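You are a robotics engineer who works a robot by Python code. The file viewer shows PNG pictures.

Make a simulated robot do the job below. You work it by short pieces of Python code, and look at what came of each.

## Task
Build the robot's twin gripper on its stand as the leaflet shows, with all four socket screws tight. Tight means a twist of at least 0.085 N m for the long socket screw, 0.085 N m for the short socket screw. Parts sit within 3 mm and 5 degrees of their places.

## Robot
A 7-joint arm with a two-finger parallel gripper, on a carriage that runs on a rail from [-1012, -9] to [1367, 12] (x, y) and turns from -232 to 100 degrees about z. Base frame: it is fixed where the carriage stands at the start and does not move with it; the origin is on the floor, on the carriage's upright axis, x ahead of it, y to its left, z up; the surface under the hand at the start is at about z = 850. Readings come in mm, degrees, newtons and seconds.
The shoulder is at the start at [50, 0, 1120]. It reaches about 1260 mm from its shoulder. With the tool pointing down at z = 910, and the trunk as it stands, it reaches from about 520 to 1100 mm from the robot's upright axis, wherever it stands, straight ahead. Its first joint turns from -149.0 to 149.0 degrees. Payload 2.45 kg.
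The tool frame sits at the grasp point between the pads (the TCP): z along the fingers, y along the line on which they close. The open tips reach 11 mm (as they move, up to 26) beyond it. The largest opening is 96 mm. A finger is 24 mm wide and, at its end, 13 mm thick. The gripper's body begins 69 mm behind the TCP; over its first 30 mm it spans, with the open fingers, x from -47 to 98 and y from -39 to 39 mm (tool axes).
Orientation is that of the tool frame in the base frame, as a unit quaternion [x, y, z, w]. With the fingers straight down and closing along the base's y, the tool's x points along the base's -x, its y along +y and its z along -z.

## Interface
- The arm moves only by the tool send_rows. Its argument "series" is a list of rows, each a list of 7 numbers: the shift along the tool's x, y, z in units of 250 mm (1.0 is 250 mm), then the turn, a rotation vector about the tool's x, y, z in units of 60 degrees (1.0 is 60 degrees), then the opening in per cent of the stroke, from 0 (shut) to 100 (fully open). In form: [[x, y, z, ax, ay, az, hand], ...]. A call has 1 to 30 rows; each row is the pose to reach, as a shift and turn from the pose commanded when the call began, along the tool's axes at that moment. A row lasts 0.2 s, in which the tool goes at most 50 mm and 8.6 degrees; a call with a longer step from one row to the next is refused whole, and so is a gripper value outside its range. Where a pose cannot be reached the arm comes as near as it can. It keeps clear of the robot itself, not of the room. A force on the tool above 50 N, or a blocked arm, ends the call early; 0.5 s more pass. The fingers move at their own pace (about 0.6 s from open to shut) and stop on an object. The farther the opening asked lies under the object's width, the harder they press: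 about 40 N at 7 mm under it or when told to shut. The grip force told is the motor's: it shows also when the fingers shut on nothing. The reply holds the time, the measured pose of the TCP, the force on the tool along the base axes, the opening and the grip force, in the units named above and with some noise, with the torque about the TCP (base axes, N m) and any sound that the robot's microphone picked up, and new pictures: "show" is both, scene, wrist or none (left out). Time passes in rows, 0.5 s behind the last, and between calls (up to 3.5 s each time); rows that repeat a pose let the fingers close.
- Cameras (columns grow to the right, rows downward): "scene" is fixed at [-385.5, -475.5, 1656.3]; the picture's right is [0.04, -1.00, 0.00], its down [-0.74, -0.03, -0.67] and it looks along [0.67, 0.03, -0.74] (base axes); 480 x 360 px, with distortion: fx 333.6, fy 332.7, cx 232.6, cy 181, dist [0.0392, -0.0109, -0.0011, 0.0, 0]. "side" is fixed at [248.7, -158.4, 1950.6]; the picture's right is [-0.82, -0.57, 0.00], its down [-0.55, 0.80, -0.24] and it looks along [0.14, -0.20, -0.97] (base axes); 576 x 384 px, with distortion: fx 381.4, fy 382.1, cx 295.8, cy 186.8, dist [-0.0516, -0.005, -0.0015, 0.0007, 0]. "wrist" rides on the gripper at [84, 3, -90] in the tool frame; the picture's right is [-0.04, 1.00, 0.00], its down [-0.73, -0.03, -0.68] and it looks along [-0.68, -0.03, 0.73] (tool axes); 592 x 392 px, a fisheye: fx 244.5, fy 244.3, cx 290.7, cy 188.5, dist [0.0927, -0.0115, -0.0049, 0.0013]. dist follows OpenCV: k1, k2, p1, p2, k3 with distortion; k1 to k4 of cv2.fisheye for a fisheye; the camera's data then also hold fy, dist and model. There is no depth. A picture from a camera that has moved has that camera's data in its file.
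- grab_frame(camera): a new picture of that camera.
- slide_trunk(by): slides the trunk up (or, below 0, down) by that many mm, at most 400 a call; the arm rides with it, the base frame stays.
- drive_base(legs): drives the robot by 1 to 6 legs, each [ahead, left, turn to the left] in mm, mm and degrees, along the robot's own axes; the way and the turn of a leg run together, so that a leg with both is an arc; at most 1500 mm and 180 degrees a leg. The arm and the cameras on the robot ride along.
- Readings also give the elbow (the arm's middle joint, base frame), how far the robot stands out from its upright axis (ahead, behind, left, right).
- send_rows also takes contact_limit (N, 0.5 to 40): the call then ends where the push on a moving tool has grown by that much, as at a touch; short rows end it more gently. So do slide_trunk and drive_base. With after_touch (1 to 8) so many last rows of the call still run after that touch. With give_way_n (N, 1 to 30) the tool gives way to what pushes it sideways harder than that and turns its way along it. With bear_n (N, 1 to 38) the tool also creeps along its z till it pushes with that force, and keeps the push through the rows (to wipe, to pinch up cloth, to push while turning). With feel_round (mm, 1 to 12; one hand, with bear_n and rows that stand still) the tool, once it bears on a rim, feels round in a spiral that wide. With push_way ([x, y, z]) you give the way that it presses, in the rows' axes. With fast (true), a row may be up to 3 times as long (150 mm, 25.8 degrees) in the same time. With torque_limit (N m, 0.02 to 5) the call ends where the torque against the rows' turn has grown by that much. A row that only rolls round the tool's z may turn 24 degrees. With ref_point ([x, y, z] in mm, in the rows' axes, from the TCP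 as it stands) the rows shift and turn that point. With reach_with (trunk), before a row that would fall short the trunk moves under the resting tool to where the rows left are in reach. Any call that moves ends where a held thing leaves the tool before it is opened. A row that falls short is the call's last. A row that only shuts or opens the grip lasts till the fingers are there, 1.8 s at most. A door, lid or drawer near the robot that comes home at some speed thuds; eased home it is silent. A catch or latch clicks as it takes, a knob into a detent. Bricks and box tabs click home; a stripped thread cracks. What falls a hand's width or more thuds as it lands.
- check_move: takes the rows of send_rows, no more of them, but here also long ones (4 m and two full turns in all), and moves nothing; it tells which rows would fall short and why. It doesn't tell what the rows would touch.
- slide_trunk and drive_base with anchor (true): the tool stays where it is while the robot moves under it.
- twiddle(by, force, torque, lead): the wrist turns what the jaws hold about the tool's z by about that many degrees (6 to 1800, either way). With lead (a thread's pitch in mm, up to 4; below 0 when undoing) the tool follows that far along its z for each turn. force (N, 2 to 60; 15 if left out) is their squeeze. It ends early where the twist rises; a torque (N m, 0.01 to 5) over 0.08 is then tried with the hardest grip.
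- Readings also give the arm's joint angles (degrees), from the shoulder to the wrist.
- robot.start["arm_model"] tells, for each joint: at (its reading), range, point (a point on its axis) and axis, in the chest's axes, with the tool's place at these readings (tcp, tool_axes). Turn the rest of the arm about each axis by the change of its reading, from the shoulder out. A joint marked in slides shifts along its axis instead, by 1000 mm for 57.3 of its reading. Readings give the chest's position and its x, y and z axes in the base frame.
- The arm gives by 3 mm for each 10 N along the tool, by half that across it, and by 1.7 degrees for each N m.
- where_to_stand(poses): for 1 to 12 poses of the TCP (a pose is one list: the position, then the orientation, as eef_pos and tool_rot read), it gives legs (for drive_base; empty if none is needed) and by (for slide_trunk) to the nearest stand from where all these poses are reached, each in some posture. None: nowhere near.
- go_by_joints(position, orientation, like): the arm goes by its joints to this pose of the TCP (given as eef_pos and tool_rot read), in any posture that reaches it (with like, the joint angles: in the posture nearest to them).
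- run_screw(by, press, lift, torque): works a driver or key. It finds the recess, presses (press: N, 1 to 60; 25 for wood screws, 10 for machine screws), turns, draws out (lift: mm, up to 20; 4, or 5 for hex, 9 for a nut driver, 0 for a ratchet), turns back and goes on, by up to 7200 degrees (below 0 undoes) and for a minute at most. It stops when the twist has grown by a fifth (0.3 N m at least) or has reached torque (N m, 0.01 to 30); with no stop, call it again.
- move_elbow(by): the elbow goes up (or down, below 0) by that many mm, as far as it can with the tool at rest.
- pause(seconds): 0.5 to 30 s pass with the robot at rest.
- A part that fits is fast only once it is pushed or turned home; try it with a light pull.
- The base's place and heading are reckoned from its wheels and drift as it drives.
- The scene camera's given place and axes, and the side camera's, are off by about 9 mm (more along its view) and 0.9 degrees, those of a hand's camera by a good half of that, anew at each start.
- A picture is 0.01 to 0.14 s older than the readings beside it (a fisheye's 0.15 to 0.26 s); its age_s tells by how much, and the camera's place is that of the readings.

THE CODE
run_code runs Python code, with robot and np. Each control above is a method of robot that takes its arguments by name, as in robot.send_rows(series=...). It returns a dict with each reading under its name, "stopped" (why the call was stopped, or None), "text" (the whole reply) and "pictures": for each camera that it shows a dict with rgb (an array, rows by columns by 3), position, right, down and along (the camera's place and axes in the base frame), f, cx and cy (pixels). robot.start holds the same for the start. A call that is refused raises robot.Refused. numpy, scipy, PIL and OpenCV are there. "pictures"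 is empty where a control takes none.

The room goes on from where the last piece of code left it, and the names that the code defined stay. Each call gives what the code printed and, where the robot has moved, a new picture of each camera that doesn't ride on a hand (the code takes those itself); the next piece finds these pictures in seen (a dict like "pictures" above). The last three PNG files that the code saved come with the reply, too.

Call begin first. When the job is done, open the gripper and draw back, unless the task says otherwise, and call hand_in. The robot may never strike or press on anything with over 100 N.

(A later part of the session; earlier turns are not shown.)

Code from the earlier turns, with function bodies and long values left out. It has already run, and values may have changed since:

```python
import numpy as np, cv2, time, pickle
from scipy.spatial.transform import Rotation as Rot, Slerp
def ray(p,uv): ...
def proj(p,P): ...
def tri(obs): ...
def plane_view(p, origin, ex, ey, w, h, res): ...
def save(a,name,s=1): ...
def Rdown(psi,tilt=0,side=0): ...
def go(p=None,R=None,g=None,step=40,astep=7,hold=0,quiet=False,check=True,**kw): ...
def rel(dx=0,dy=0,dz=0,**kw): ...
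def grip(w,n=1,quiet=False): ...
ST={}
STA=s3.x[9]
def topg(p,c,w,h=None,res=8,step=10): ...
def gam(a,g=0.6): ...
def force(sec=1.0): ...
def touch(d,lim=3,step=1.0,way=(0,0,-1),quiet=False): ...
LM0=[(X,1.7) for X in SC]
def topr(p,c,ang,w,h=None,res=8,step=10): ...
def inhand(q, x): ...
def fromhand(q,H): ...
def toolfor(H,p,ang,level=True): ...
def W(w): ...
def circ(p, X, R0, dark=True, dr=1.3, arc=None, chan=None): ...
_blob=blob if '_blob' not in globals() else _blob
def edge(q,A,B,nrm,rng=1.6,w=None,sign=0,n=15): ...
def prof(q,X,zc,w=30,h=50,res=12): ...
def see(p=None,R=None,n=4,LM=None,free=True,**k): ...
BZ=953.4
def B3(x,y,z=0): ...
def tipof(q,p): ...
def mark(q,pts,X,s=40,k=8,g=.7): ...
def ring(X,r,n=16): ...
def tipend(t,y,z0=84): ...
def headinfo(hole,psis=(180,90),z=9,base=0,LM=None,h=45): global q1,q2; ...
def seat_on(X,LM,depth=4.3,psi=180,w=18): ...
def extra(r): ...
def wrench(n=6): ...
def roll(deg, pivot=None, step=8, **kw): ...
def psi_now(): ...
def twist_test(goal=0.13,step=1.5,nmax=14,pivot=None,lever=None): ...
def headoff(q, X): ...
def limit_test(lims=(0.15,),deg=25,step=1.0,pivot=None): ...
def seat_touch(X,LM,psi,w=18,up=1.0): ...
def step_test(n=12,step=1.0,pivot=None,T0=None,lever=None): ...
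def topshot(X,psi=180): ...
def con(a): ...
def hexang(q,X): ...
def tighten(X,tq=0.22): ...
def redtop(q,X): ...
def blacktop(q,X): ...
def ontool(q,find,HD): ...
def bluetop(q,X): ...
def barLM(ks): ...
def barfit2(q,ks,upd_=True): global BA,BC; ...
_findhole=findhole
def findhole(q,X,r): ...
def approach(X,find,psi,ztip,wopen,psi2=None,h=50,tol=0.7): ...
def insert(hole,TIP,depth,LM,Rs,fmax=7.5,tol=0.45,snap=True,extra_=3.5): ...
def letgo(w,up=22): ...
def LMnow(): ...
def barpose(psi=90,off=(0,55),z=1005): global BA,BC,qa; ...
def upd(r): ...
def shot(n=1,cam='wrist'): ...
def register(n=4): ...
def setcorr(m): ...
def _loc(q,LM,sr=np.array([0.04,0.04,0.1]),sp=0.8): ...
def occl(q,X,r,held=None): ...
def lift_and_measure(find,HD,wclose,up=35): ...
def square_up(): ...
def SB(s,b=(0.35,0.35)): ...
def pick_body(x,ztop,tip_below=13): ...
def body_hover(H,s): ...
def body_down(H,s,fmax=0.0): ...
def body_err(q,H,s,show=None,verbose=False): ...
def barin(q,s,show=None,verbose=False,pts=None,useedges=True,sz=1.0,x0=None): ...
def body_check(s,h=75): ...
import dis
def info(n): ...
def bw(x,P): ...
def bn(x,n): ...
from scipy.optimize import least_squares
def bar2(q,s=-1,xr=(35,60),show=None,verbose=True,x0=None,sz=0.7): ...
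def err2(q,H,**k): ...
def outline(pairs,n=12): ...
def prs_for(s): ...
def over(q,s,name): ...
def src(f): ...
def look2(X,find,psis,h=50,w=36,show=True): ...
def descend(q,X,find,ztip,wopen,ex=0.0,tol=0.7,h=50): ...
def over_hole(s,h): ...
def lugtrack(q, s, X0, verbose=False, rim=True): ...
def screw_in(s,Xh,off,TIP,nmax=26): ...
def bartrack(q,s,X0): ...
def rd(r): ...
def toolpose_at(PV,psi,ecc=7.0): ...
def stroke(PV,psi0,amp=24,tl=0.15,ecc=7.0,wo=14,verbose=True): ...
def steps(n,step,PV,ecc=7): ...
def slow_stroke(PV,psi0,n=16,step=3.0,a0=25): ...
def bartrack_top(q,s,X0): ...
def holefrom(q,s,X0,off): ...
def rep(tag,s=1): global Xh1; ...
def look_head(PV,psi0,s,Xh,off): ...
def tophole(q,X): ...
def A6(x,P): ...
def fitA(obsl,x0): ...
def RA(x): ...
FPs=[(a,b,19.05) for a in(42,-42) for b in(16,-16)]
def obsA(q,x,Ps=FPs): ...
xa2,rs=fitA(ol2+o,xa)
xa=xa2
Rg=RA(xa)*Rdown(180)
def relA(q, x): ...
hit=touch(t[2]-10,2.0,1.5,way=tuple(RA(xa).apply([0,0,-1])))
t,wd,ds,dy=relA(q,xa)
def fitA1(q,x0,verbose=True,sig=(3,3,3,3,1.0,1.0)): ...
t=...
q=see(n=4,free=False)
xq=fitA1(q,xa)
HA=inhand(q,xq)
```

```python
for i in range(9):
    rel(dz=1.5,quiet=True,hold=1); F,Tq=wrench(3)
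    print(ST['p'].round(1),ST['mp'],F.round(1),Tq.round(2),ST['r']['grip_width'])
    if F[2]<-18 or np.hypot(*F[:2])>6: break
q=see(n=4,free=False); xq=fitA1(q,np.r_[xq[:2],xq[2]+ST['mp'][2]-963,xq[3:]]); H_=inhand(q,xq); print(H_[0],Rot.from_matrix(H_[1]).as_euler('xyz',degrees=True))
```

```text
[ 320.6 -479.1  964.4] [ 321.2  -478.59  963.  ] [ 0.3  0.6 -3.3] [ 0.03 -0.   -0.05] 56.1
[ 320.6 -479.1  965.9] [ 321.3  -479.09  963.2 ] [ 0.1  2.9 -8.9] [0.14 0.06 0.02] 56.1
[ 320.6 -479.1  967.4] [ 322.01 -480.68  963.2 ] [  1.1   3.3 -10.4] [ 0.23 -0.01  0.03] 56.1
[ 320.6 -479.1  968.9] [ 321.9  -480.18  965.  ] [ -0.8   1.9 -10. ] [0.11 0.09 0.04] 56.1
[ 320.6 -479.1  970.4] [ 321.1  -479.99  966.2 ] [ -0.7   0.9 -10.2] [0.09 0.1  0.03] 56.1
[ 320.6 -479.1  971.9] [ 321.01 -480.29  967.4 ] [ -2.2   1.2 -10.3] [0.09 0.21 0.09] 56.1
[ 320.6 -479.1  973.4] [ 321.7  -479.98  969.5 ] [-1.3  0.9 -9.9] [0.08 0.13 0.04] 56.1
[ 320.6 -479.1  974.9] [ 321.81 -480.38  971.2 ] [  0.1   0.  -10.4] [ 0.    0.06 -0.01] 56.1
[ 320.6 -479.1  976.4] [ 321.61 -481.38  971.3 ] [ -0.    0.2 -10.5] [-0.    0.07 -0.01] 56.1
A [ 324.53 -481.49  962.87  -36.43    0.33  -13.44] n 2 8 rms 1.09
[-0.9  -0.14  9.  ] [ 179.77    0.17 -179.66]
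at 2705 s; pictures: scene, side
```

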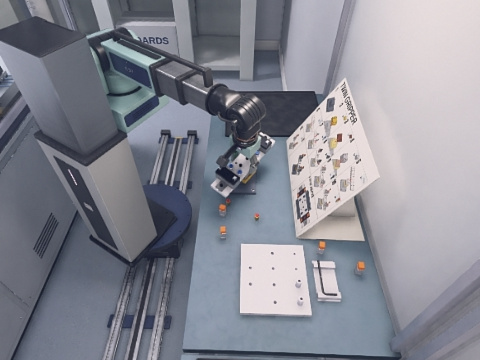

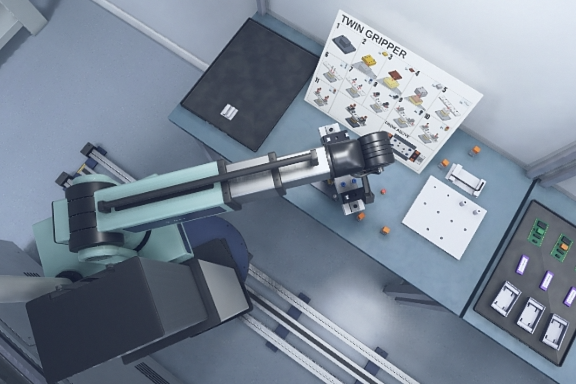

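```python
rel(dz=20,step=5,quiet=True)
HA=(np.mean([HA[0],H_[0]],0),HA[1])
pt,Rt=toolfor(HA,[351.85,-471.8,BZ+30],STA); print(pt,Rt.as_matrix().round(3))
go([ST['p'][0]+10,ST['p'][1]+3,pt[2]+4],Rdown(psi_now()),step=5,astep=2.5,quiet=True)
go(pt+[0,0,4],Rt,step=5,astep=3,hold=2,quiet=True)
print(wrench(4),ST['mp'])
q=see(n=4,free=False); p_,a_=fromhand(q,HA); xq=fitA1(q,np.r_[p_,a_,0,0]); H_=inhand(q,xq); print(H_[0],Rot.from_matrix(H_[1]).as_euler('xyz',degrees=True))
save(gam(q['rgb']),'a.png',2)
```

```text
[ 351.1  -471.65  992.35] [[-1.   -0.02  0.  ]
 [-0.02  1.    0.  ]
 [-0.    0.   -1.  ]]
(array([  0.14,   0.07, -10.43]), array([-0.01, -0.01, -0.01])) [ 352.19 -472.41  995.3 ]
A [ 353.06 -472.64  986.77    0.29   -0.18    0.08] n 4 6 rms 0.30
[-0.71 -0.09  8.61] [ 179.67    0.25 -179.68]
at 2716 s; pictures: scene, side, a.png
```

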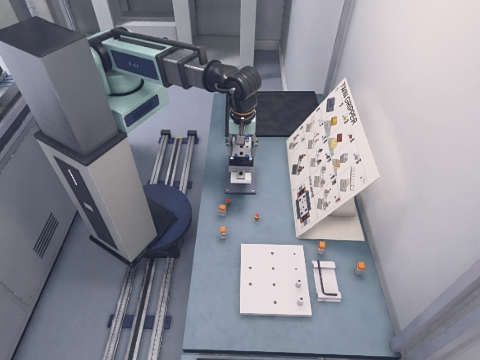

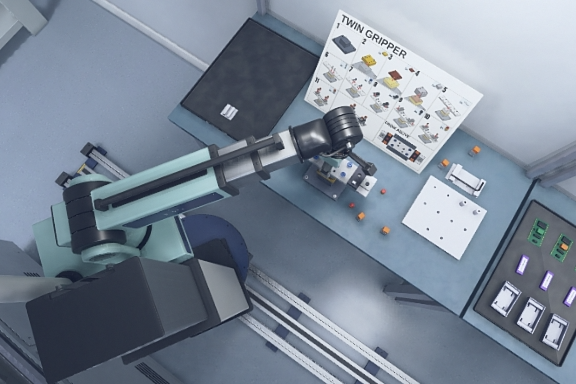

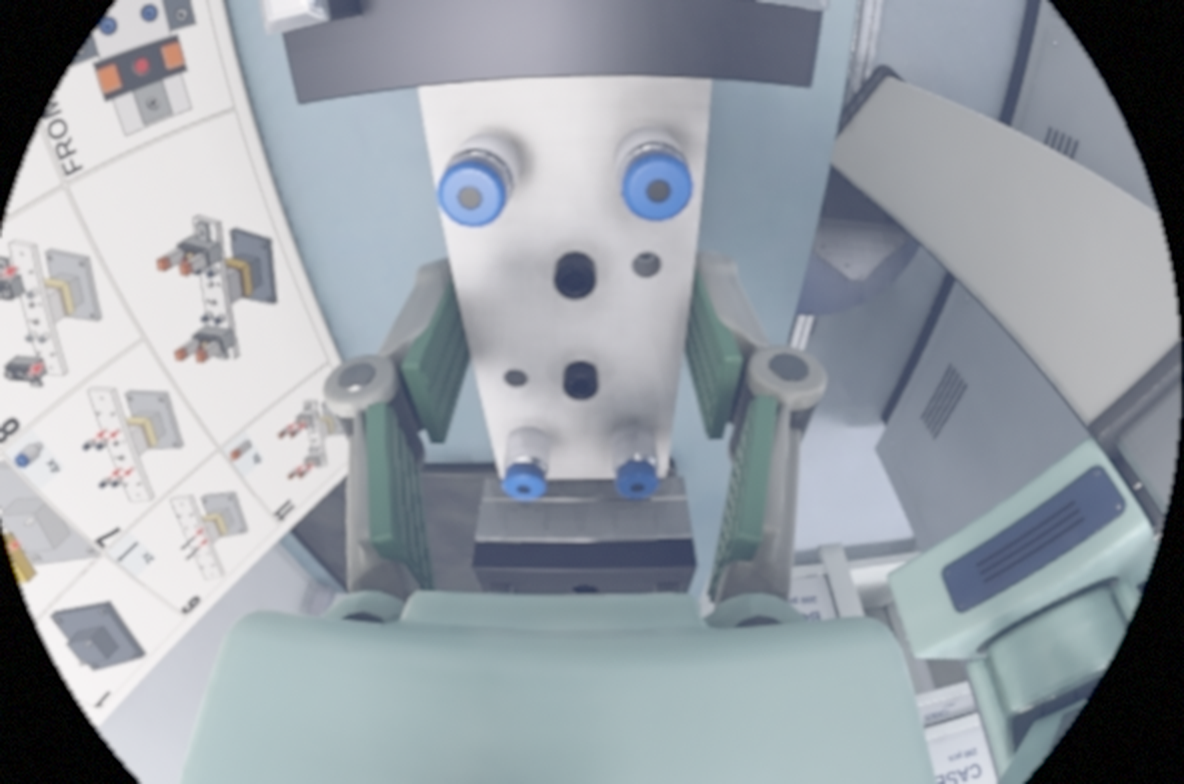

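```python
pc=ST['p'].copy(); res_=[]; ims=[]
for dy in (42,-42):
    go(pc+[0,dy,0],step=10,hold=2,quiet=True)
    ms=[]
    for i in range(6): upd(robot.pause(seconds=0.5)); ms.append(ST['mp'].copy())
    q=see(n=4,free=False); m=np.mean(ms,0)
    L=[l for l in LM0 if (l[0][1]<-470)==(dy>0)]
    ds=[]
    for X_,r_ in L:
        Y=_blob(q,X_,1.7,search=4)[0]; Y2,Rr,ee=circ(q,Y,1.7,dr=0.8); ds.append(Y2-X_); print('  ',Y2-X_,Rr,ee)
    ims.append(np.array(mark(q,np.array([l[0] for l in L]),np.mean([l[0] for l in L],0),s=70,k=5)))
    print(dy,'cmd',ST['p'],'meas',m,'tp',q['tp'],'true tp ~',q['tp']-np.mean(ds,0),'true-meas',q['tp']-np.mean(ds,0)-m)
save(np.hstack(ims),'a.png')
go(pc,step=10,hold=2,quiet=True)
```

```text
[-1.66  0.29  0.  ] 3.3438425613321083 0.22171069177186276
   [1.   1.36 0.  ] 1.8615713903011093 0.1742773176857031
42 cmd [ 351.1  -429.65  996.35] meas [ 352.18 -431.19  995.1 ] tp [ 351.9  -431.18  995.05] true tp ~ [ 352.23 -432.    995.05] true-meas [ 0.05 -0.81 -0.05]
   [ 1.83 -2.09  0.  ] 1.2493758935267898 0.12162758115872396
   [ 0.52 -0.66  0.  ] 1.8040559813699633 0.042288630980107156
-42 cmd [ 351.1  -513.65  996.35] meas [ 351.49 -515.86  995.6 ] tp [ 351.65 -516.16  995.1 ] true tp ~ [ 350.47 -514.78  995.1 ] true-meas [-1.02  1.08 -0.5 ]
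at 2730 s; pictures: scene, side, a.png
```

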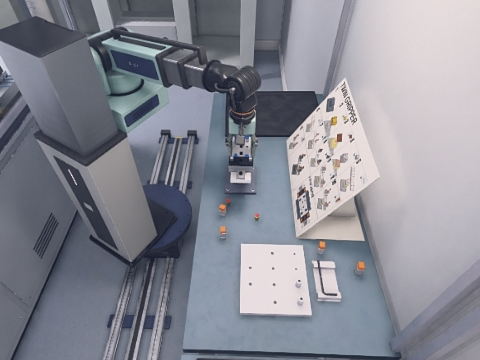

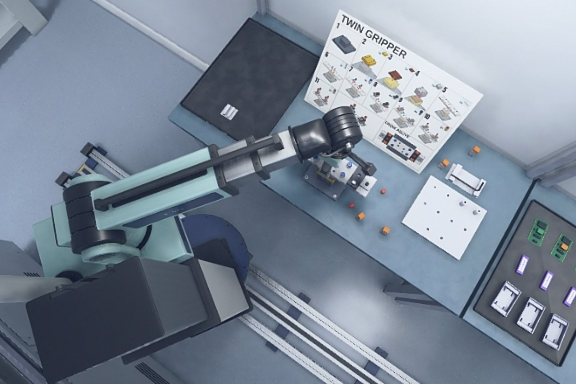

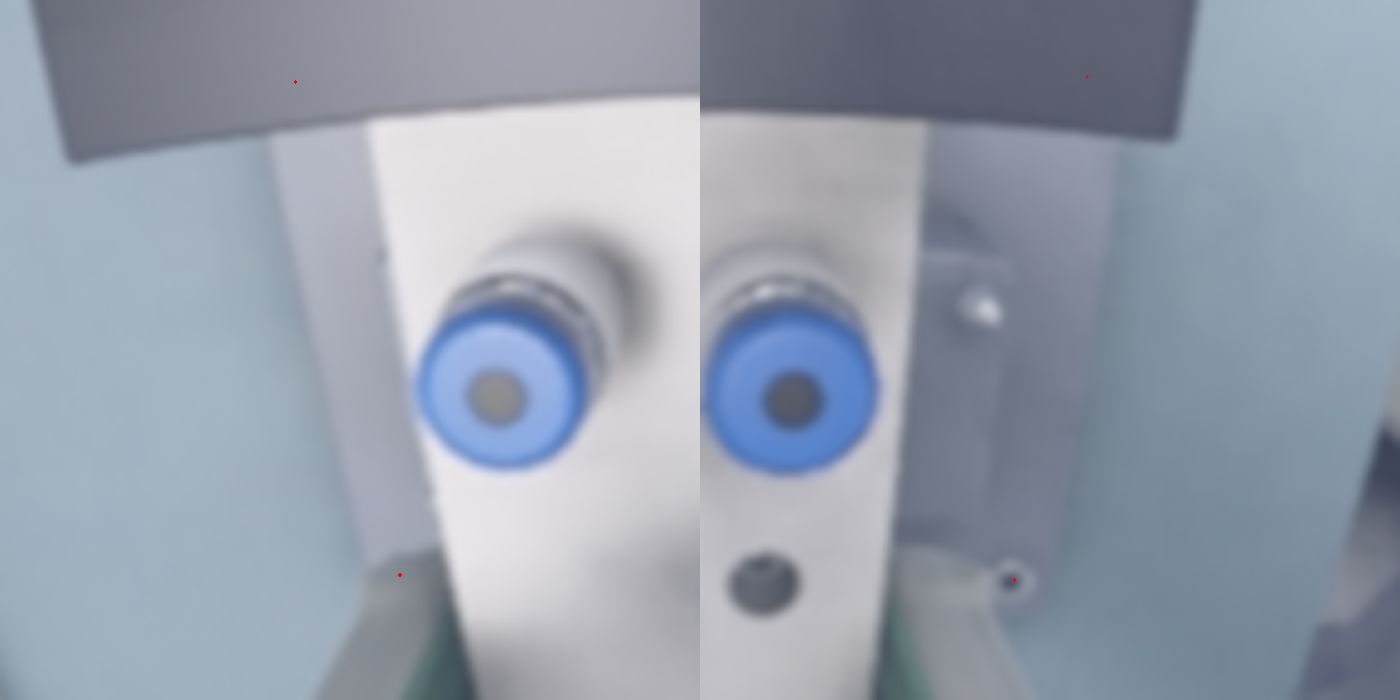

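```python
HA=(np.array([-0.72,-0.12,8.75]),H_[1])
def barnow(n=8):
    ms=[];Rs=[];Fs=[];Ts=[]
    for i in range(n):
        r=robot.pause(seconds=0.5); upd(r); ms.append(ST['mp'].copy()); Rs.append(ST['mR']); Fs.append(r['wrist_force']); Ts.append(r['wrist_torque'])
    Rm=Rot.concatenate(Rs).mean(); m=np.mean(ms,0)
    M=Rm.as_matrix()@HA[1]
    top=m+Rm.apply(HA[0]); bot=top-66*M[:,2]
    return top,bot,np.degrees(np.arctan2(M[1,0],M[0,0])),np.mean(Fs,0),np.mean(Ts,0)
TG=np.array([352.1,-472.0])
top,bot,yaw,F,Tq=barnow(); print(top,bot,yaw,F)
go(ST['p']+np.r_[TG-bot[:2],BZ+10-top[2]],step=4,hold=1,quiet=True)
for i in range(5):
    top,bot,yaw,F,Tq=barnow(); print(top,bot,yaw,F)
    if np.linalg.norm(TG-bot[:2])<0.5: break
    go(ST['p']+np.r_[(TG-bot[:2])*0.9,0],hold=1,quiet=True)
for i in range(16):
    rel(dz=-1.0,quiet=True,hold=1); top,bot,yaw,F,Tq=barnow(3)
    print('h %.1f'%(top[2]-BZ),(bot[:2]-TG).round(1),'yaw %.1f'%yaw,F.round(1),Tq.round(2))
    if F[2]>-7.5 or np.hypot(*F[:2])>3: break
```

```text
[ 353.21 -473.12  986.56] [ 353.1  -473.5   920.56] 0.39083997320209224 [ -0.     0.   -10.21]
[ 351.67 -472.91  962.85] [ 351.56 -473.15  896.85] 0.39069193714190537 [  0.29   0.08 -10.22]
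[ 351.65 -472.11  964.15] [ 351.54 -472.35  898.15] 0.39069193714190537 [  0.08  -0.07 -10.09]
[ 351.75 -470.64  963.13] [ 351.64 -470.89  897.13] 0.39069193714190537 [  0.01  -0.2  -10.11]
[ 351.75 -472.51  963.28] [ 351.64 -472.75  897.28] 0.39069193714190537 [  0.11  -0.1  -10.4 ]
[ 352.45 -471.83  963.85] [ 352.34 -472.07  897.85] 0.39069193714190537 [ -0.34   0.21 -10.47]
h 9.3 [ 0.7 -0.4] yaw 0.5 [-0.1 -1.2 -8. ] [-0.12  0.04  0.  ]
h 9.3 [ 0.7 -0.4] yaw 0.5 [ 0.  -1.7 -8.3] [-0.13  0.02 -0.01]
h 8.0 [ 2.4 -1.1] yaw 0.5 [ 0.4 -2.5 -6.6] [-0.19  0.04  0.02]
at 2766 s; pictures: scene, side
```

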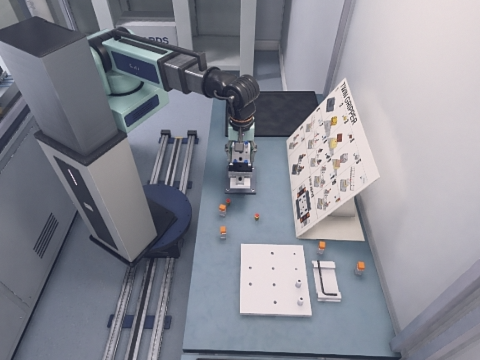

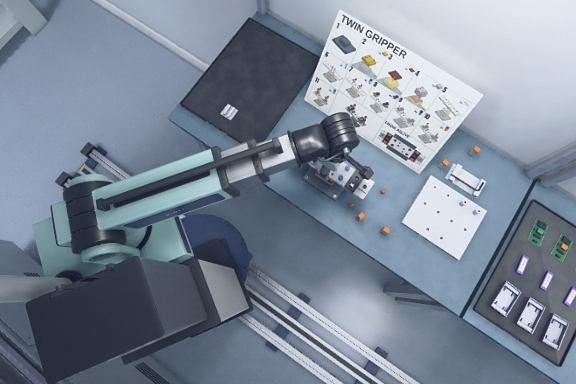

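```python
for i in range(20):
    d=np.clip(F[:2]*0.35,-0.9,0.9)*(np.abs(F[:2])>0.7)
    dz=-1.0 if (np.hypot(*F[:2])<2 or F[2]<-8.5) else 0
    rel(dx=d[0],dy=d[1],dz=dz,quiet=True,hold=1); top,bot,yaw,F,Tq=barnow(3)
    print('cmd',ST['p'].round(1),'h %.1f'%(top[2]-BZ),(bot[:2]-TG).round(1),'yaw %.1f'%yaw,F.round(1),Tq.round(2))
    if F[2]>-4.5: break
```

```text
cmd [ 351.9 -470.   970.2] h 8.9 [ 0.7 -0.1] yaw 0.3 [-2.1  0.  -8.7] [-0.03  0.14 -0.04]
cmd [ 351.2 -470.   969.2] h 6.9 [1.2 0.2] yaw 0.4 [ -0.4  -2.1 -10.2] [-0.15 -0.01 -0.03]
cmd [ 351.2 -470.7  968.2] h 5.3 [ 0.4 -0.2] yaw 0.5 [  0.   -0.2 -10. ] [-0.01  0.02  0.01]
cmd [ 351.2 -470.7  967.2] h 4.5 [ 0.3 -0. ] yaw 0.3 [-0.4 -1.6 -9.9] [-0.1  -0.   -0.03]
cmd [ 351.2 -471.3  966.2] h 4.0 [ 0.  -0.1] yaw 0.4 [ -0.   -0.6 -10.3] [ 0.03  0.01 -0.  ]
cmd [ 351.2 -471.3  965.2] h 3.4 [-1.  -1.2] yaw 0.4 [  0.3  -0.6 -10.4] [0.   0.02 0.  ]
cmd [ 351.2 -471.3  964.2] h 0.8 [0.2 0.5] yaw 0.4 [ -0.5  -0.7 -10. ] [-0.    0.01 -0.02]
cmd [ 351.2 -471.6  963.2] h 0.4 [-0.   0.1] yaw 0.4 [ -0.    0.  -10.6] [0.02 0.01 0.01]
cmd [ 351.2 -471.6  962.2] h 0.4 [ 0.1 -0.6] yaw 0.3 [-0.6 -0.2 -7.5] [ 0.08 -0.05  0.01]
cmd [ 351.2 -471.6  961.2] h 0.3 [ 0.1 -0.6] yaw 0.3 [-0.1  0.1 -2.7] [ 0.11 -0.11 -0.01]
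at 2788 s; pictures: scene, side
```

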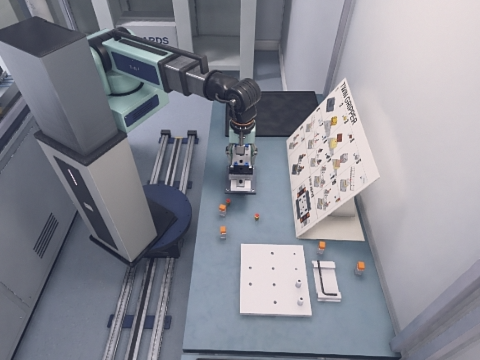

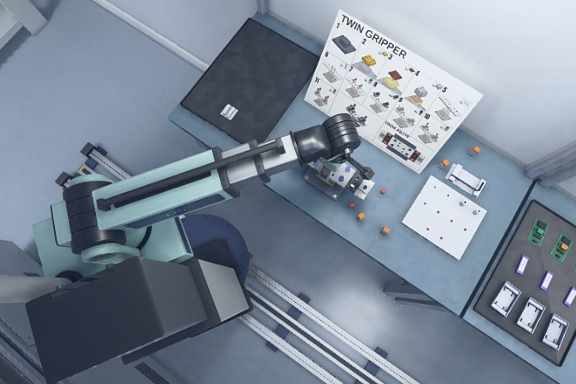

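```python
rel(dz=-0.8,quiet=True,hold=1); print(force(0.6))
go(g=W(60),hold=2,quiet=True); grip(76,2,quiet=True); print(force(0.6))
rel(dz=15,step=5,quiet=True); rel(dz=80,step=20,quiet=True)
ZS=1085
def hop(p,R=None,zs=None,**k):
    # always: straight up, across, straight down
    zs=ZS if zs is None else zs
    p=np.array(p,float); z=max(zs,p[2])
    if ST['p'][2]<z-1: go([ST['p'][0],ST['p'][1],z],quiet=True)
    go([p[0],p[1],ST['p'][2]],R,quiet=True,**k)
    if abs(p[2]-ST['p'][2])>0.5: go(p,quiet=True,step=25)
hop([352,-430,1060],Rdown(90))
q=see(n=4,LM=LM0); print(q['fit'])
xs=fitA1(q,np.array([352,-472,953.4,0.5,0,0]),sig=(3,3,3,3,3,3))
save(gam(q['rgb']),'a.png',2)
```

```text
[-1.87 -2.01 -2.24]
[0.31 0.07 0.57]
Traceback (most recent call last):
  File "code169", line 13, in <module>
    q=see(n=4,LM=LM0); print(q['fit'])
  File "code90", line 11, in _loc
    Y=findhole(q,X,r)
  File "code86", line 6, in findhole
    return _findhole(q,X,r)
TypeError: 'numpy.ndarray' object is not callable
at 2800 s; pictures: scene, side
```

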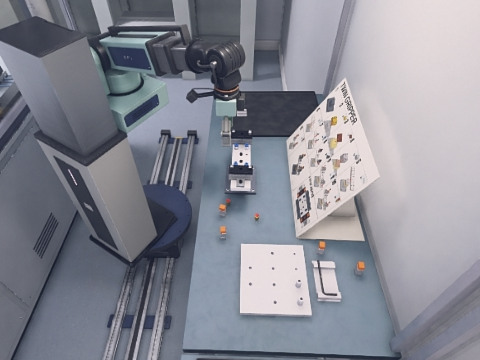

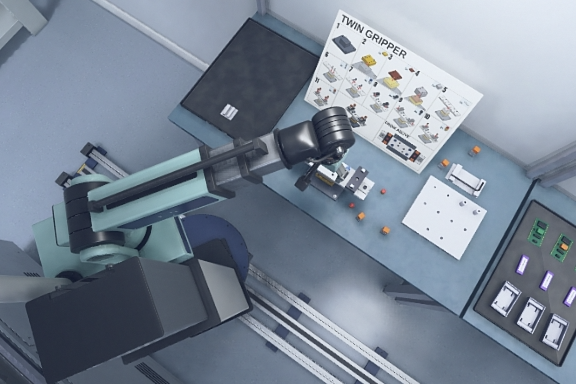

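```python
import types
print(type(_findhole))
def deps(f,seen_=None):
    out=set()
    def walk(c):
        for i in dis.get_instructions(c):
            if i.opname=='LOAD_GLOBAL': out.add((i.argval,'NULL' in i.argrepr))
        for k in c.co_consts:
            if hasattr(k,'co_code'): walk(k)
    walk(f.__code__); return out
for n,f in list(globals().items()):
    if isinstance(f,types.FunctionType) and f.__globals__ is globals():
        for name,called in deps(f):
            if called and name in globals() and not callable(globals()[name]): print(n,'calls',name,type(globals()[name]))
src(_findhole)
```

```text
<class 'function'>
topg calls top <class 'numpy.ndarray'>
_blob calls top <class 'numpy.ndarray'>
findhole (q, X, r) np array X float ()2 ->X; r 2.5 bool(<) if_false _blob q, X r 2.5 ('search',) ()4 unpack_seque ->Y, uv; ->g; np linalg norm Y, X - ()1 2.25 bool(<) if_false g 2 bool(>) if_false Y return_value None return_value None ->best; X _blob q, X r 2.5 ('search',) ()4 0 [] build_tuple get_iter for_iter ->Y0; circ q, Y0 r 1.6 ('dr',) ()4 unpack_seque ->Y, R; ->e; circ q, Y r 0.5 ('dr',) ()4 unpack_seque ->Y, R; ->e; e 0.12 bool(<) if_true jump_backwar abs R, r - ()1 0.45 bool(<) if_true jump_backwar np linalg norm Y, X - ()1 3.5 bool(<) if_true jump_backwar best if_none e, best 1 [] bool(<) if_true jump_backwar Y, e build_tuple ->best; jump_backwar end_for best if_not_none None return_value best 0 [] return_value
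at 2800 s; pictures: none, as the robot has not moved
```

```python
src(_blob); src(topg); src(topr)
import gc
c=[o for o in gc.get_objects() if isinstance(o,types.FunctionType) and o.__name__=='top']; print(c)
```

```text
blob (p, X, r, search=5, dark=True, res=8) np array X float ()2 ->X; 2 search 2 r * + 1 + * ->w; top p, X w, res ('res',) ()4 mean 2 ()1 astype np float32 ()1 ->a; cv2 GaussianBlur a (0, 0) r, res * 0.5 * ()3 cv2 GaussianBlur a (0, 0) r, res * 0.9 * ()3 - ->g; dark if_false g unary_negati ->g; a shape 0 [] ->n; np mgrid None n build_slice None n build_slice build_tuple [] unpack_seque ->yy, xx; np where np hypot xx 0.5 + n 2 / - yy 0.5 + n 2 / - ()2 search, res * < g -1000000000.0 ()3 ->g2; np unravel_index np argmax g2 ()1 g shape ()2 unpack_seque ->j, i; g, j i 1 - build_tuple [] g, j i 1 + build_tuple [] - 2 g, j i 1 - build_tuple [] 2 g, j i build_tuple [] * - g, j i 1 + build_tuple [] + * / ->di, g; j 1 - i build_tuple [] g, j 1 + i build_tuple [] - 2 g, j 1 - i build_tuple [] 2 g, j i build_tuple [] * - g, j 1 + i build_tuple [] + * / ->dj; abs di ()1 1 bool(>) if_true abs dj ()1 1 bool(>) if_false 0 ->di; ->dj; X, i di + 0.5 + n 2 / - res / j dj + 0.5 + n 2 / - unary_negati res / 0 build_list + ->Y; Y proj p Y ()2 0 [] g, j i build_tuple [] build_tuple return_value 

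topg (p, c, w, h=None, res=8, step=10) grid top p, c w, h res ()5 c 0 [] c 1 [] res, step ()5 return_value 

topr (p, c, ang, w, h=None, res=8, step=10) np radians ang ()1 ->a; np array np cos a ()1 np sin a ()1 0 build_list ()1 ->ex; np array np sin a ()1 np cos a ()1 unary_negati 0 build_list ()1 ->ey; grid plane_view p, c ex, ey w, h if_true w res ()7 0 0 res, step ()5 return_value 

[]
at 2800 s; pictures: none, as the robot has not moved
```

```python
def top(p,c,w,h=None,res=8):
    return plane_view(p,c,np.array([1.,0,0]),np.array([0,-1.,0]),w,h or w,res)
q=see(n=4,LM=LM0); print(q['fit'])
xs=fitA1(q,np.array([352,-472,953.4,0.5,0,0]),sig=(3,3,3,3,3,3))
save(gam(q['rgb']),'a.png',2)
```

```text
(2, array([-0.4 ,  0.03, -0.05,  0.  ,  0.  , -0.06]), np.float64(0.026805651415543714))
A [ 351.91 -471.97  952.91    0.32   -0.14   -0.05] n 4 6 rms 0.34
at 2801 s; pictures: scene, side, a.png
```

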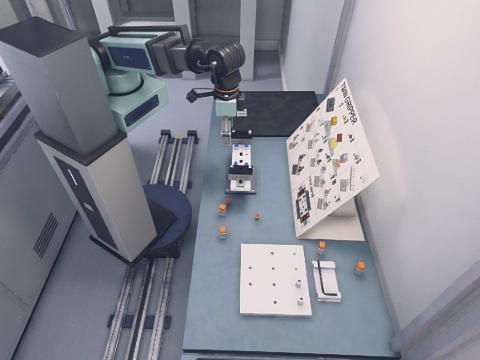

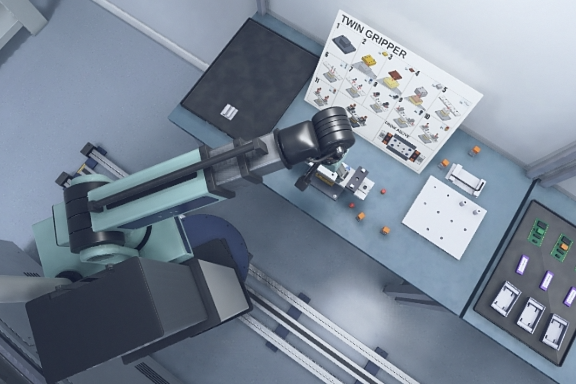

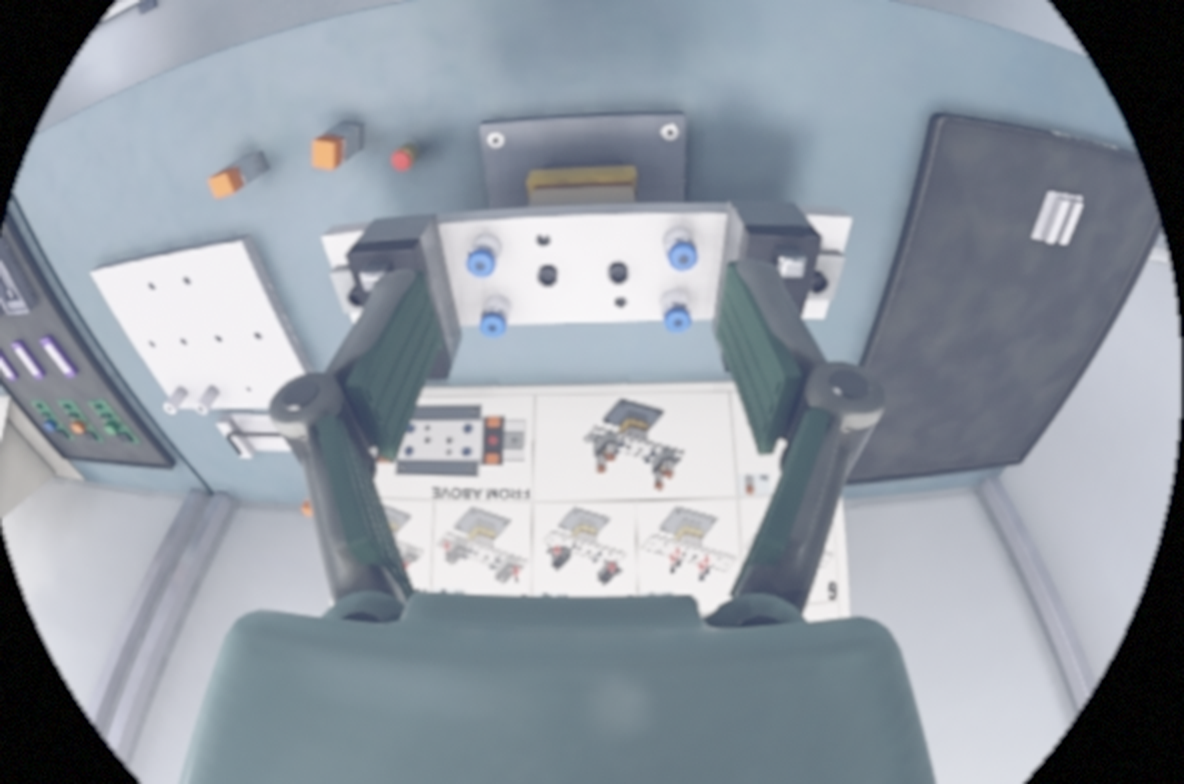

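```python
BC=np.array([351.9,-471.97]); BA=0.32
grip(60,1,quiet=True)
TH={}
ims=[]
for s in (1,-1):
    obs=[]
    X=B3(s*78,0,33.5)
    for ps in ((90,0) if s>0 else (90,180)):
        hop([X[0],X[1],1045],Rdown(ps),zs=1045)
        q=see(n=4)
        Y,Rr,ee=tophole(q,X); print(s,ps,Y,Rr,ee); obs.append((q,proj(q,Y)[0]))
        ims.append(np.array(mark(q,ring(Y,Rr),Y,s=70,k=4)))
    print(tri(obs)); TH[s]=obs
save(np.vstack([np.hstack(ims[:2]),np.hstack(ims[2:])]),'a.png')
```

```text
1 90 [ 430.08 -471.69  986.9 ] 4.345299892276936 0.13352810124599968
1 0 [ 430.38 -471.12  986.9 ] 4.483112522513057 0.07319278298943255
(array([ 430.3 , -471.3 ,  987.25]), [[0.3, -0.3], [0.3, 0.3]])
-1 90 [ 274.35 -473.44  986.9 ] 3.7730579950019623 0.2303475579538945
-1 180 [ 277.01 -473.79  986.9 ] 2.4975974949998356 0.2983544303543215
(array([ 274.99, -472.97,  989.53]), [[0.9, 1.1], [1.0, -1.0]])
at 2816 s; pictures: scene, side, a.png
```

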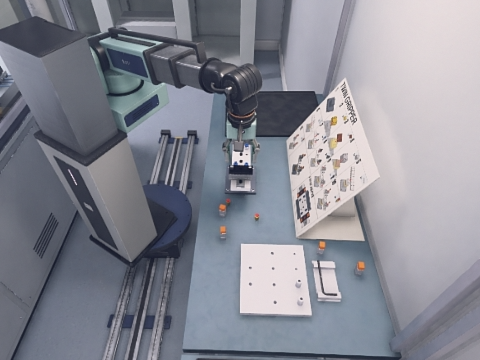

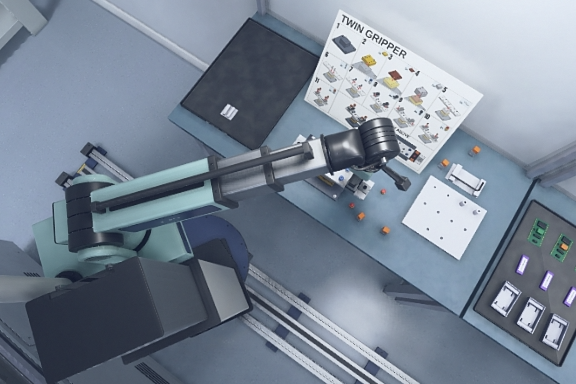

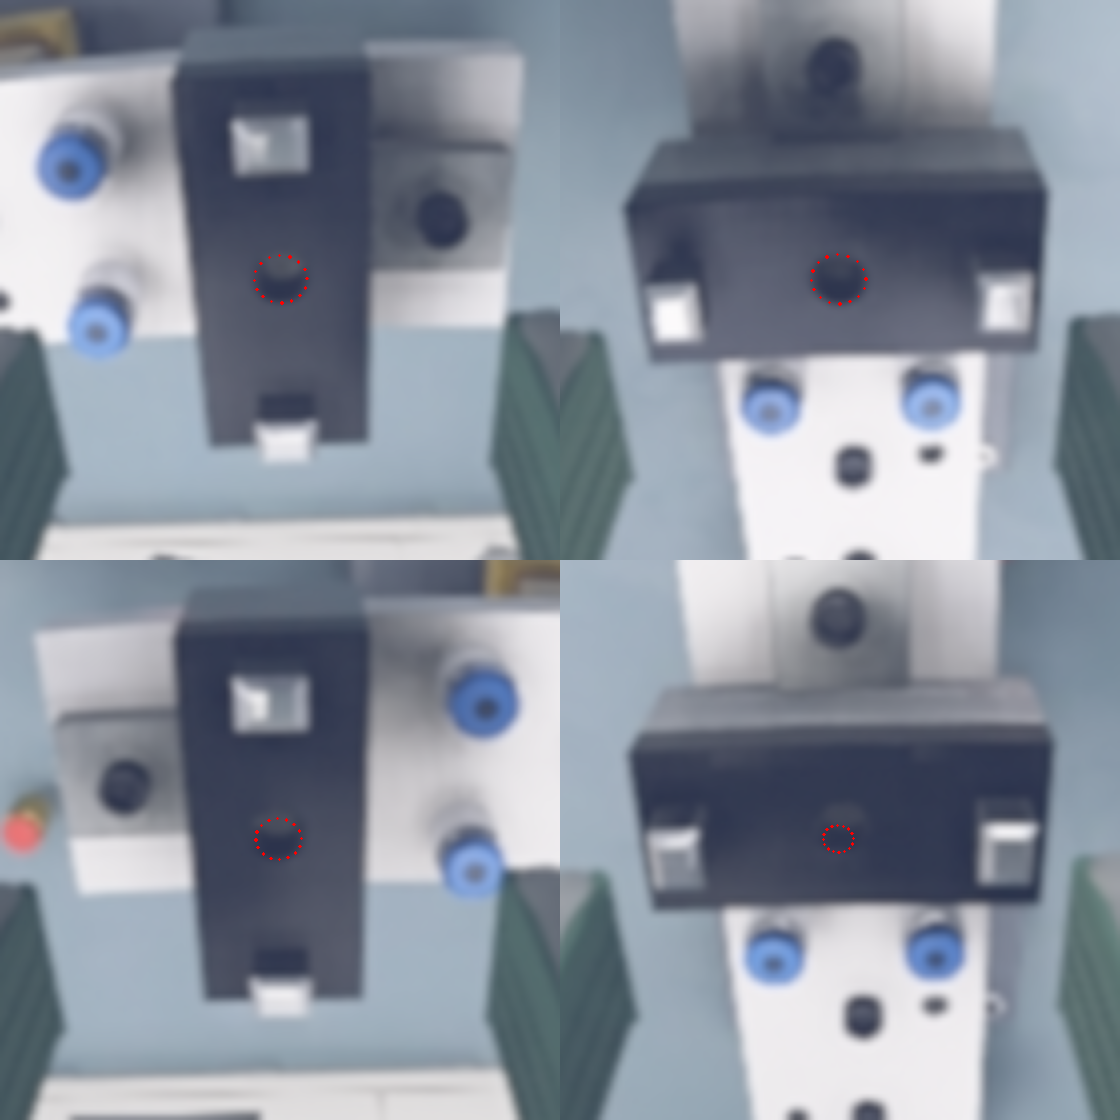

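```python
BT=34.0
def bodyrel(q,s,show=None):
    # offsets (bar frame) of the body's top outline, pegs and the two fittings, seen from psi=90
    Rb=Rot.from_euler('z',BA,degrees=True); ux=Rb.apply([1,0,0]); uy=Rb.apply([0,1,0])
    f=[Rb.inv().apply(bluetop(q,B3(s*42,b,19.05))[0]-B3(s*42,b,19.05))[:2] for b in(16,-16)]
    ex=[edge(q,B3(s*78+sx*14,ya,BT),B3(s*78+sx*14,yb,BT),ux*sx,rng=2.5,sign=1,n=9)[0] for ya,yb in((8,24),(-32,-18)) for sx in(1,-1)]
    far=[edge(q,B3(s*78+xa_,-34,BT),B3(s*78+xb_,-34,BT),-uy,rng=3,sign=1,n=5)[0] for xa_,xb_ in((-12,-8),(8,12))]
    near=edge(q,B3(s*78-10,34,BT),B3(s*78+10,34,BT),uy,rng=2.0,sign=-1,n=9)[0]
    pg=[edge(q,B3(s*78+sx*5,23.5,BT+9),B3(s*78+sx*5,28.5,BT+9),ux*sx,rng=2.0,sign=-1,n=5)[0] for sx in(1,-1)]+[edge(q,B3(s*78-3,26+sy*4,BT+9.5),B3(s*78+3,26+sy*4,BT+9.5),uy*sy,rng=2.0,sign=-1,n=5)[0] for sy in(1,-1)]
    print('fit',np.round(f,2).tolist(),'x edges',np.round(ex,2),'far',np.round(far,2),'near %.2f'%near,'peg',np.round(pg,2))
    fm=np.mean(f,0)
    print('   body dx %.2f / %.2f, dy(far) %.2f dy(near) %.2f peg dx %.2f dy %.2f'%((ex[0]-ex[1])/2-fm[0],(ex[2]-ex[3])/2-fm[0],-np.mean(far)-fm[1],near-fm[1],(pg[0]-pg[1])/2-fm[0],(pg[2]-pg[3])/2-fm[1]))
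for s in (1,-1): bodyrel(TH[s][0][0],s)
def bodyrel2(q,s):
    Rb=Rot.from_euler('z',BA,degrees=True); ux=Rb.apply([1,0,0]); uy=Rb.apply([0,1,0])
    f=[Rb.inv().apply(bluetop(q,B3(s*42,b,19.05))[0]-B3(s*42,b,19.05))[:2] for b in(16,-16)]
    ey=[edge(q,B3(s*78-10,sy*34,BT),B3(s*78+10,sy*34,BT),uy*sy,rng=2.5,sign=1,n=9)[0] for sy in(1,-1)]
    far=edge(q,B3(s*64,-8,BT),B3(s*64,8,BT),-ux*s,rng=2.5,sign=1,n=9)[0]
    pg=[edge(q,B3(s*78-3,yy+sy*4,BT+9),B3(s*78+3,yy+sy*4,BT+9),uy*sy,rng=2.0,sign=-1,n=5)[0] for yy in(26,-26) for sy in(1,-1)]
    fm=np.mean(f,0)
    print('fit',np.round(f,2).tolist(),'y edges',np.round(ey,2),'far',far,'pegs',np.round(pg,2),' dy %.2f'%((ey[0]-ey[1])/2-fm[1]),'peg y %.2f %.2f'%(26+(pg[0]-pg[1])/2-fm[1],-26+(pg[2]-pg[3])/2-fm[1]))
for s in (1,-1): bodyrel2(TH[s][1][0],s)
```

```text
fit [[0.4, -0.46], [0.4, -0.61]] x edges [1.05 0.45 0.75 0.6 ] far [-0.65 -0.35] near -1.80 peg [ 0.5   0.1   0.15 -0.05]
   body dx -0.10 / -0.32, dy(far) 1.04 dy(near) -1.26 peg dx -0.20 dy 0.64
fit [[0.3, -0.2], [0.28, -0.14]] x edges [1.25 0.1  0.7  0.65] far [-0.7  -0.15] near -1.90 peg [ 1.05 -0.4  -0.35  0.6 ]
   body dx 0.28 / -0.27, dy(far) 0.60 dy(near) -1.73 peg dx 0.43 dy -0.30
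fit [[1.01, 0.07], [1.04, 0.11]] y edges [ 0.15 -0.95] far -0.20000000000000817 pegs [-0.15 -0.2  -0.9  -0.05]  dy 0.46 peg y 25.94 -26.51
fit [[1.28, -0.27], [1.36, -0.41]] y edges [-0.85  0.55] far 1.4999999999999858 pegs [-0.3   0.75 -1.25  0.9 ]  dy -0.36 peg y 25.81 -26.74
at 2816 s; pictures: none, as the robot has not moved
```

```python
hop([190,-526,960],Rdown(180),zs=1045)
q,X,obs=look2([193.9,-523.2,874.5],redtop,(180,122.6),h=52)
Xt=tri(obs)[0]
save(np.hstack([np.array(prof(o[0],np.r_[Xt[:2],0],862,w=30,h=36,res=14)) for o in obs]),'b.png')
```

```text
seen [ 194.66 -523.67  874.5 ]
seen [ 194.63 -523.38  874.5 ]
two views (array([ 194.82, -523.65,  874.02]), [[0.1, -0.1], [0.1, 0.1]])
at 2825 s; pictures: scene, side, a.png, b.png
```

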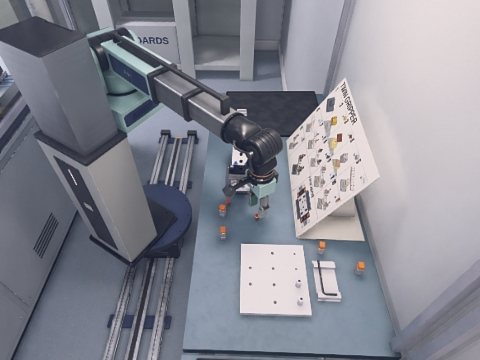

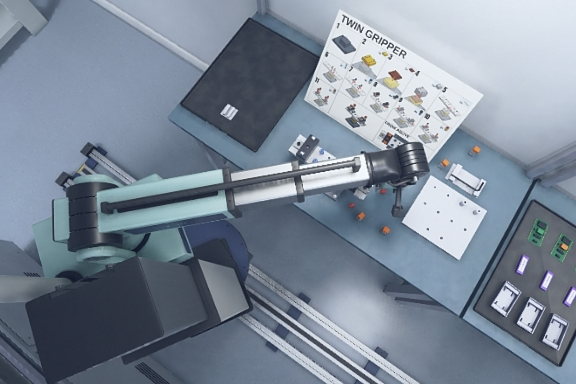

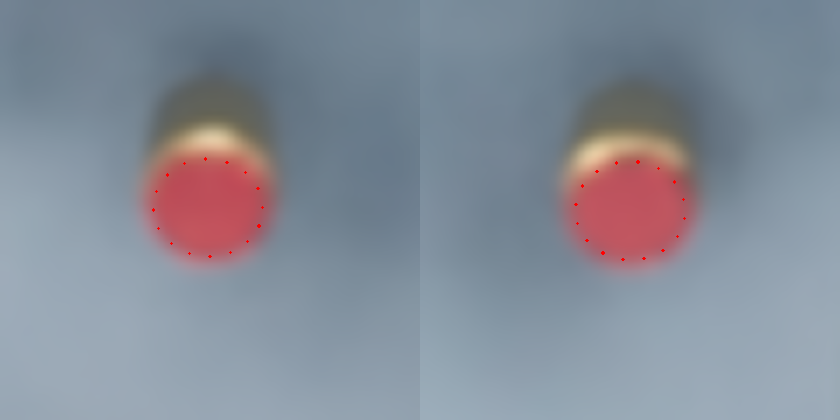

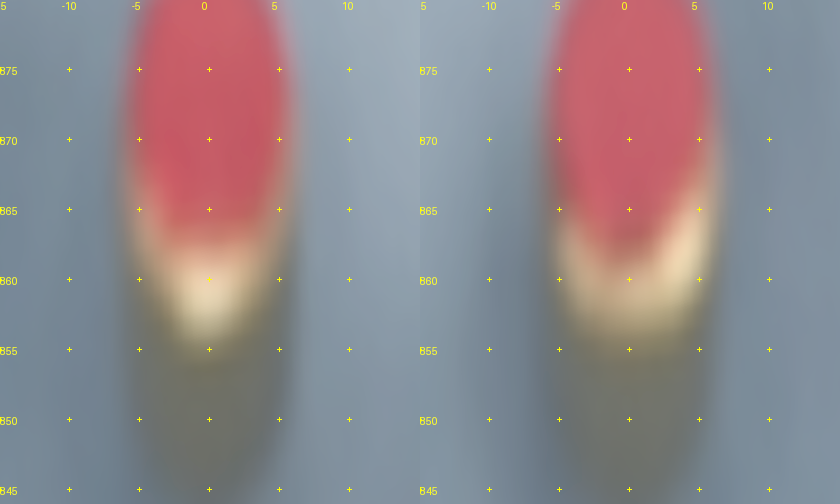

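```python
q,X,HD,hit=descend(q,np.array([194.7,-523.5,874.3]),redtop,863.0,22,ex=0,h=52)
print(force(0.6))
```

```text
off [-0.3   0.31 32.57]
hit False top in tool [ 0.13 -0.24 14.85] [ 193.71 -523.46  874.3 ]
[ 0.04 -0.2   0.29]
at 2832 s; pictures: scene, side, a.png
```

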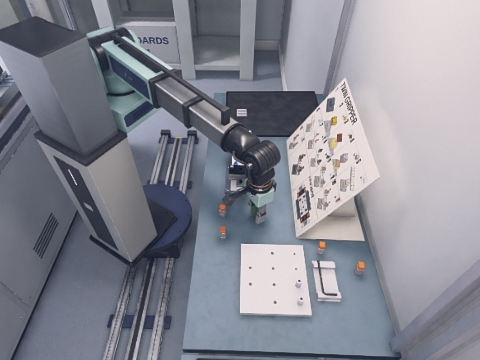

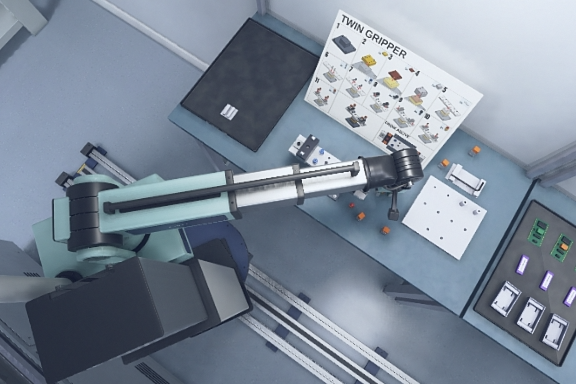

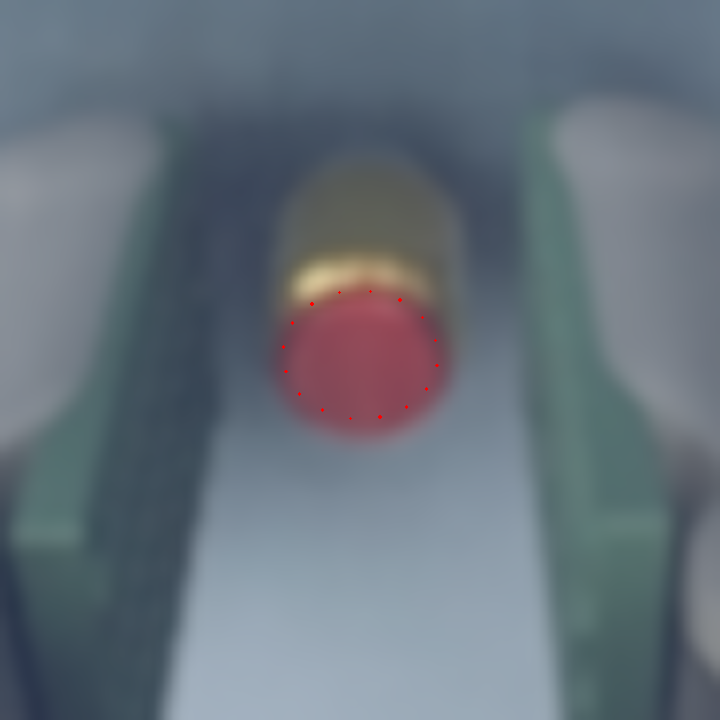

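```python
grip(16,2,quiet=True)
q,H=lift_and_measure(redtop,HD,4)
def senspts(q,H):
    return np.vstack([ring(tipof(q,H),5.5),ring(tipof(q,H+[0,0,17.5]),6),ring(tipof(q,H+[0,0,24]),3.5)])
save(mark(q,senspts(q,H),tipof(q,H+[0,0,8]),s=36,k=12),'a.png')
```

```text
in hand [ 3.28 -0.17 14.86] w 12.8 27.1
  doubtful, using the reading before the grip
at 2837 s; pictures: scene, side, a.png
```

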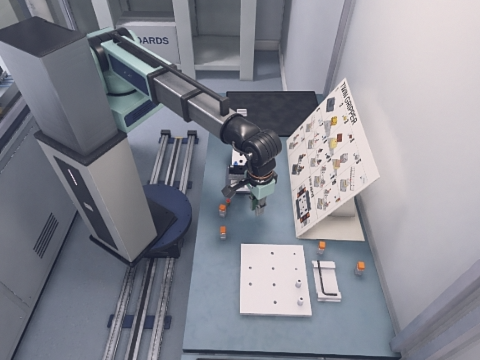

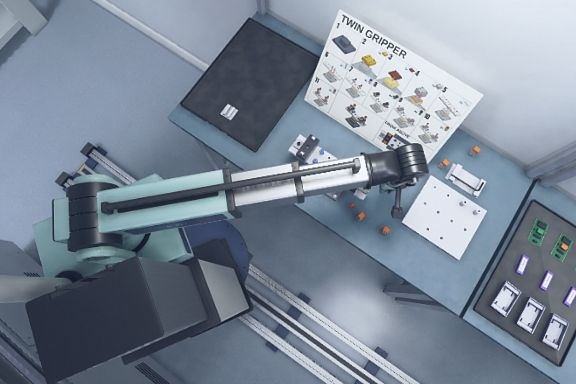

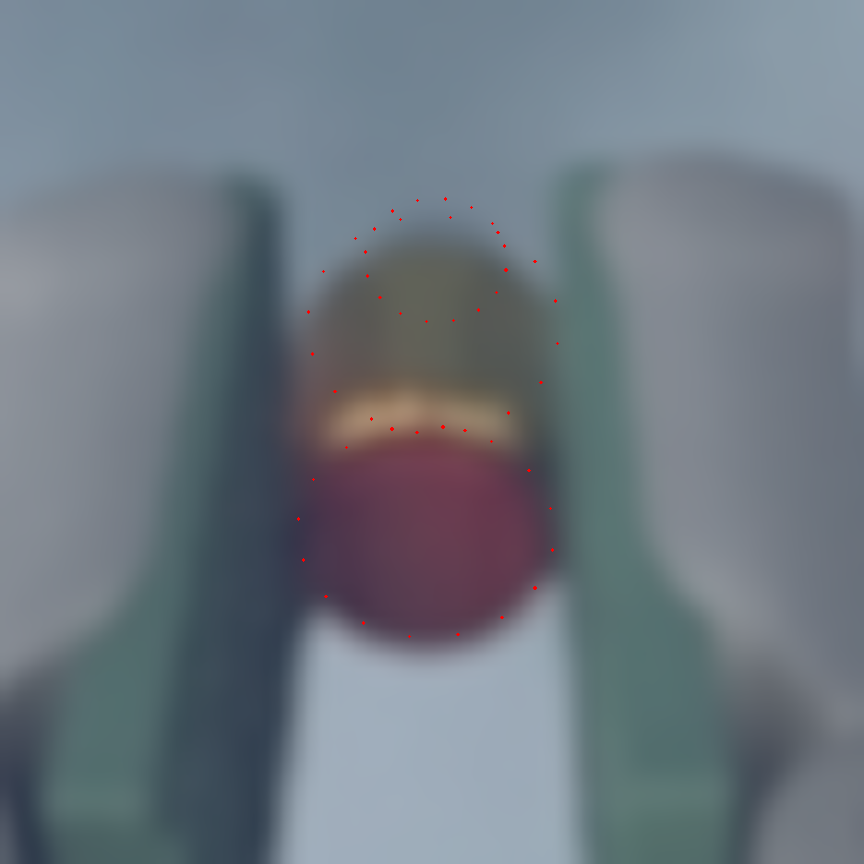

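```python
grip(0,2)
TIPS=np.array([-0.4,-0.15,38.75])
ST['held']=None
def LMs(s): return [(B3(s*42,b,19.05),2.01) for b in(16,-16)]
Rs=Rdown(90+BA); s=1
holeS=B3(s*78,0,BT)
hop(holeS+[0,0,16]-Rs.apply(TIPS),Rs,zs=1075)
q=see(n=4,LM=LMs(s)); print(q['fit'],tipof(q,TIPS)-holeS)
save(mark(q,np.vstack([ring(holeS,4.3),ring(tipof(q,TIPS),3.5),ring(B3(s*42,16,19.05),2),ring(B3(s*42,-16,19.05),2)]),holeS,s=90,k=5),'a.png')
```

```text
t2838 pos [194.1, -521.4, 923.9] psi 122.5 z [-0.004, 0.002] F [0.7, -0.8, -0.3] T [0.01, -0.01, 0.04] w 12.8 26.3 | ['mean force: [-0.01, 0.07, -0.37]']
(2, array([-0.14,  0.15,  0.16, -0.  ,  0.  , -0.04]), np.float64(0.03638547068785997)) [-1.34  0.03 17.1 ]
at 2844 s; pictures: scene, side, a.png
```

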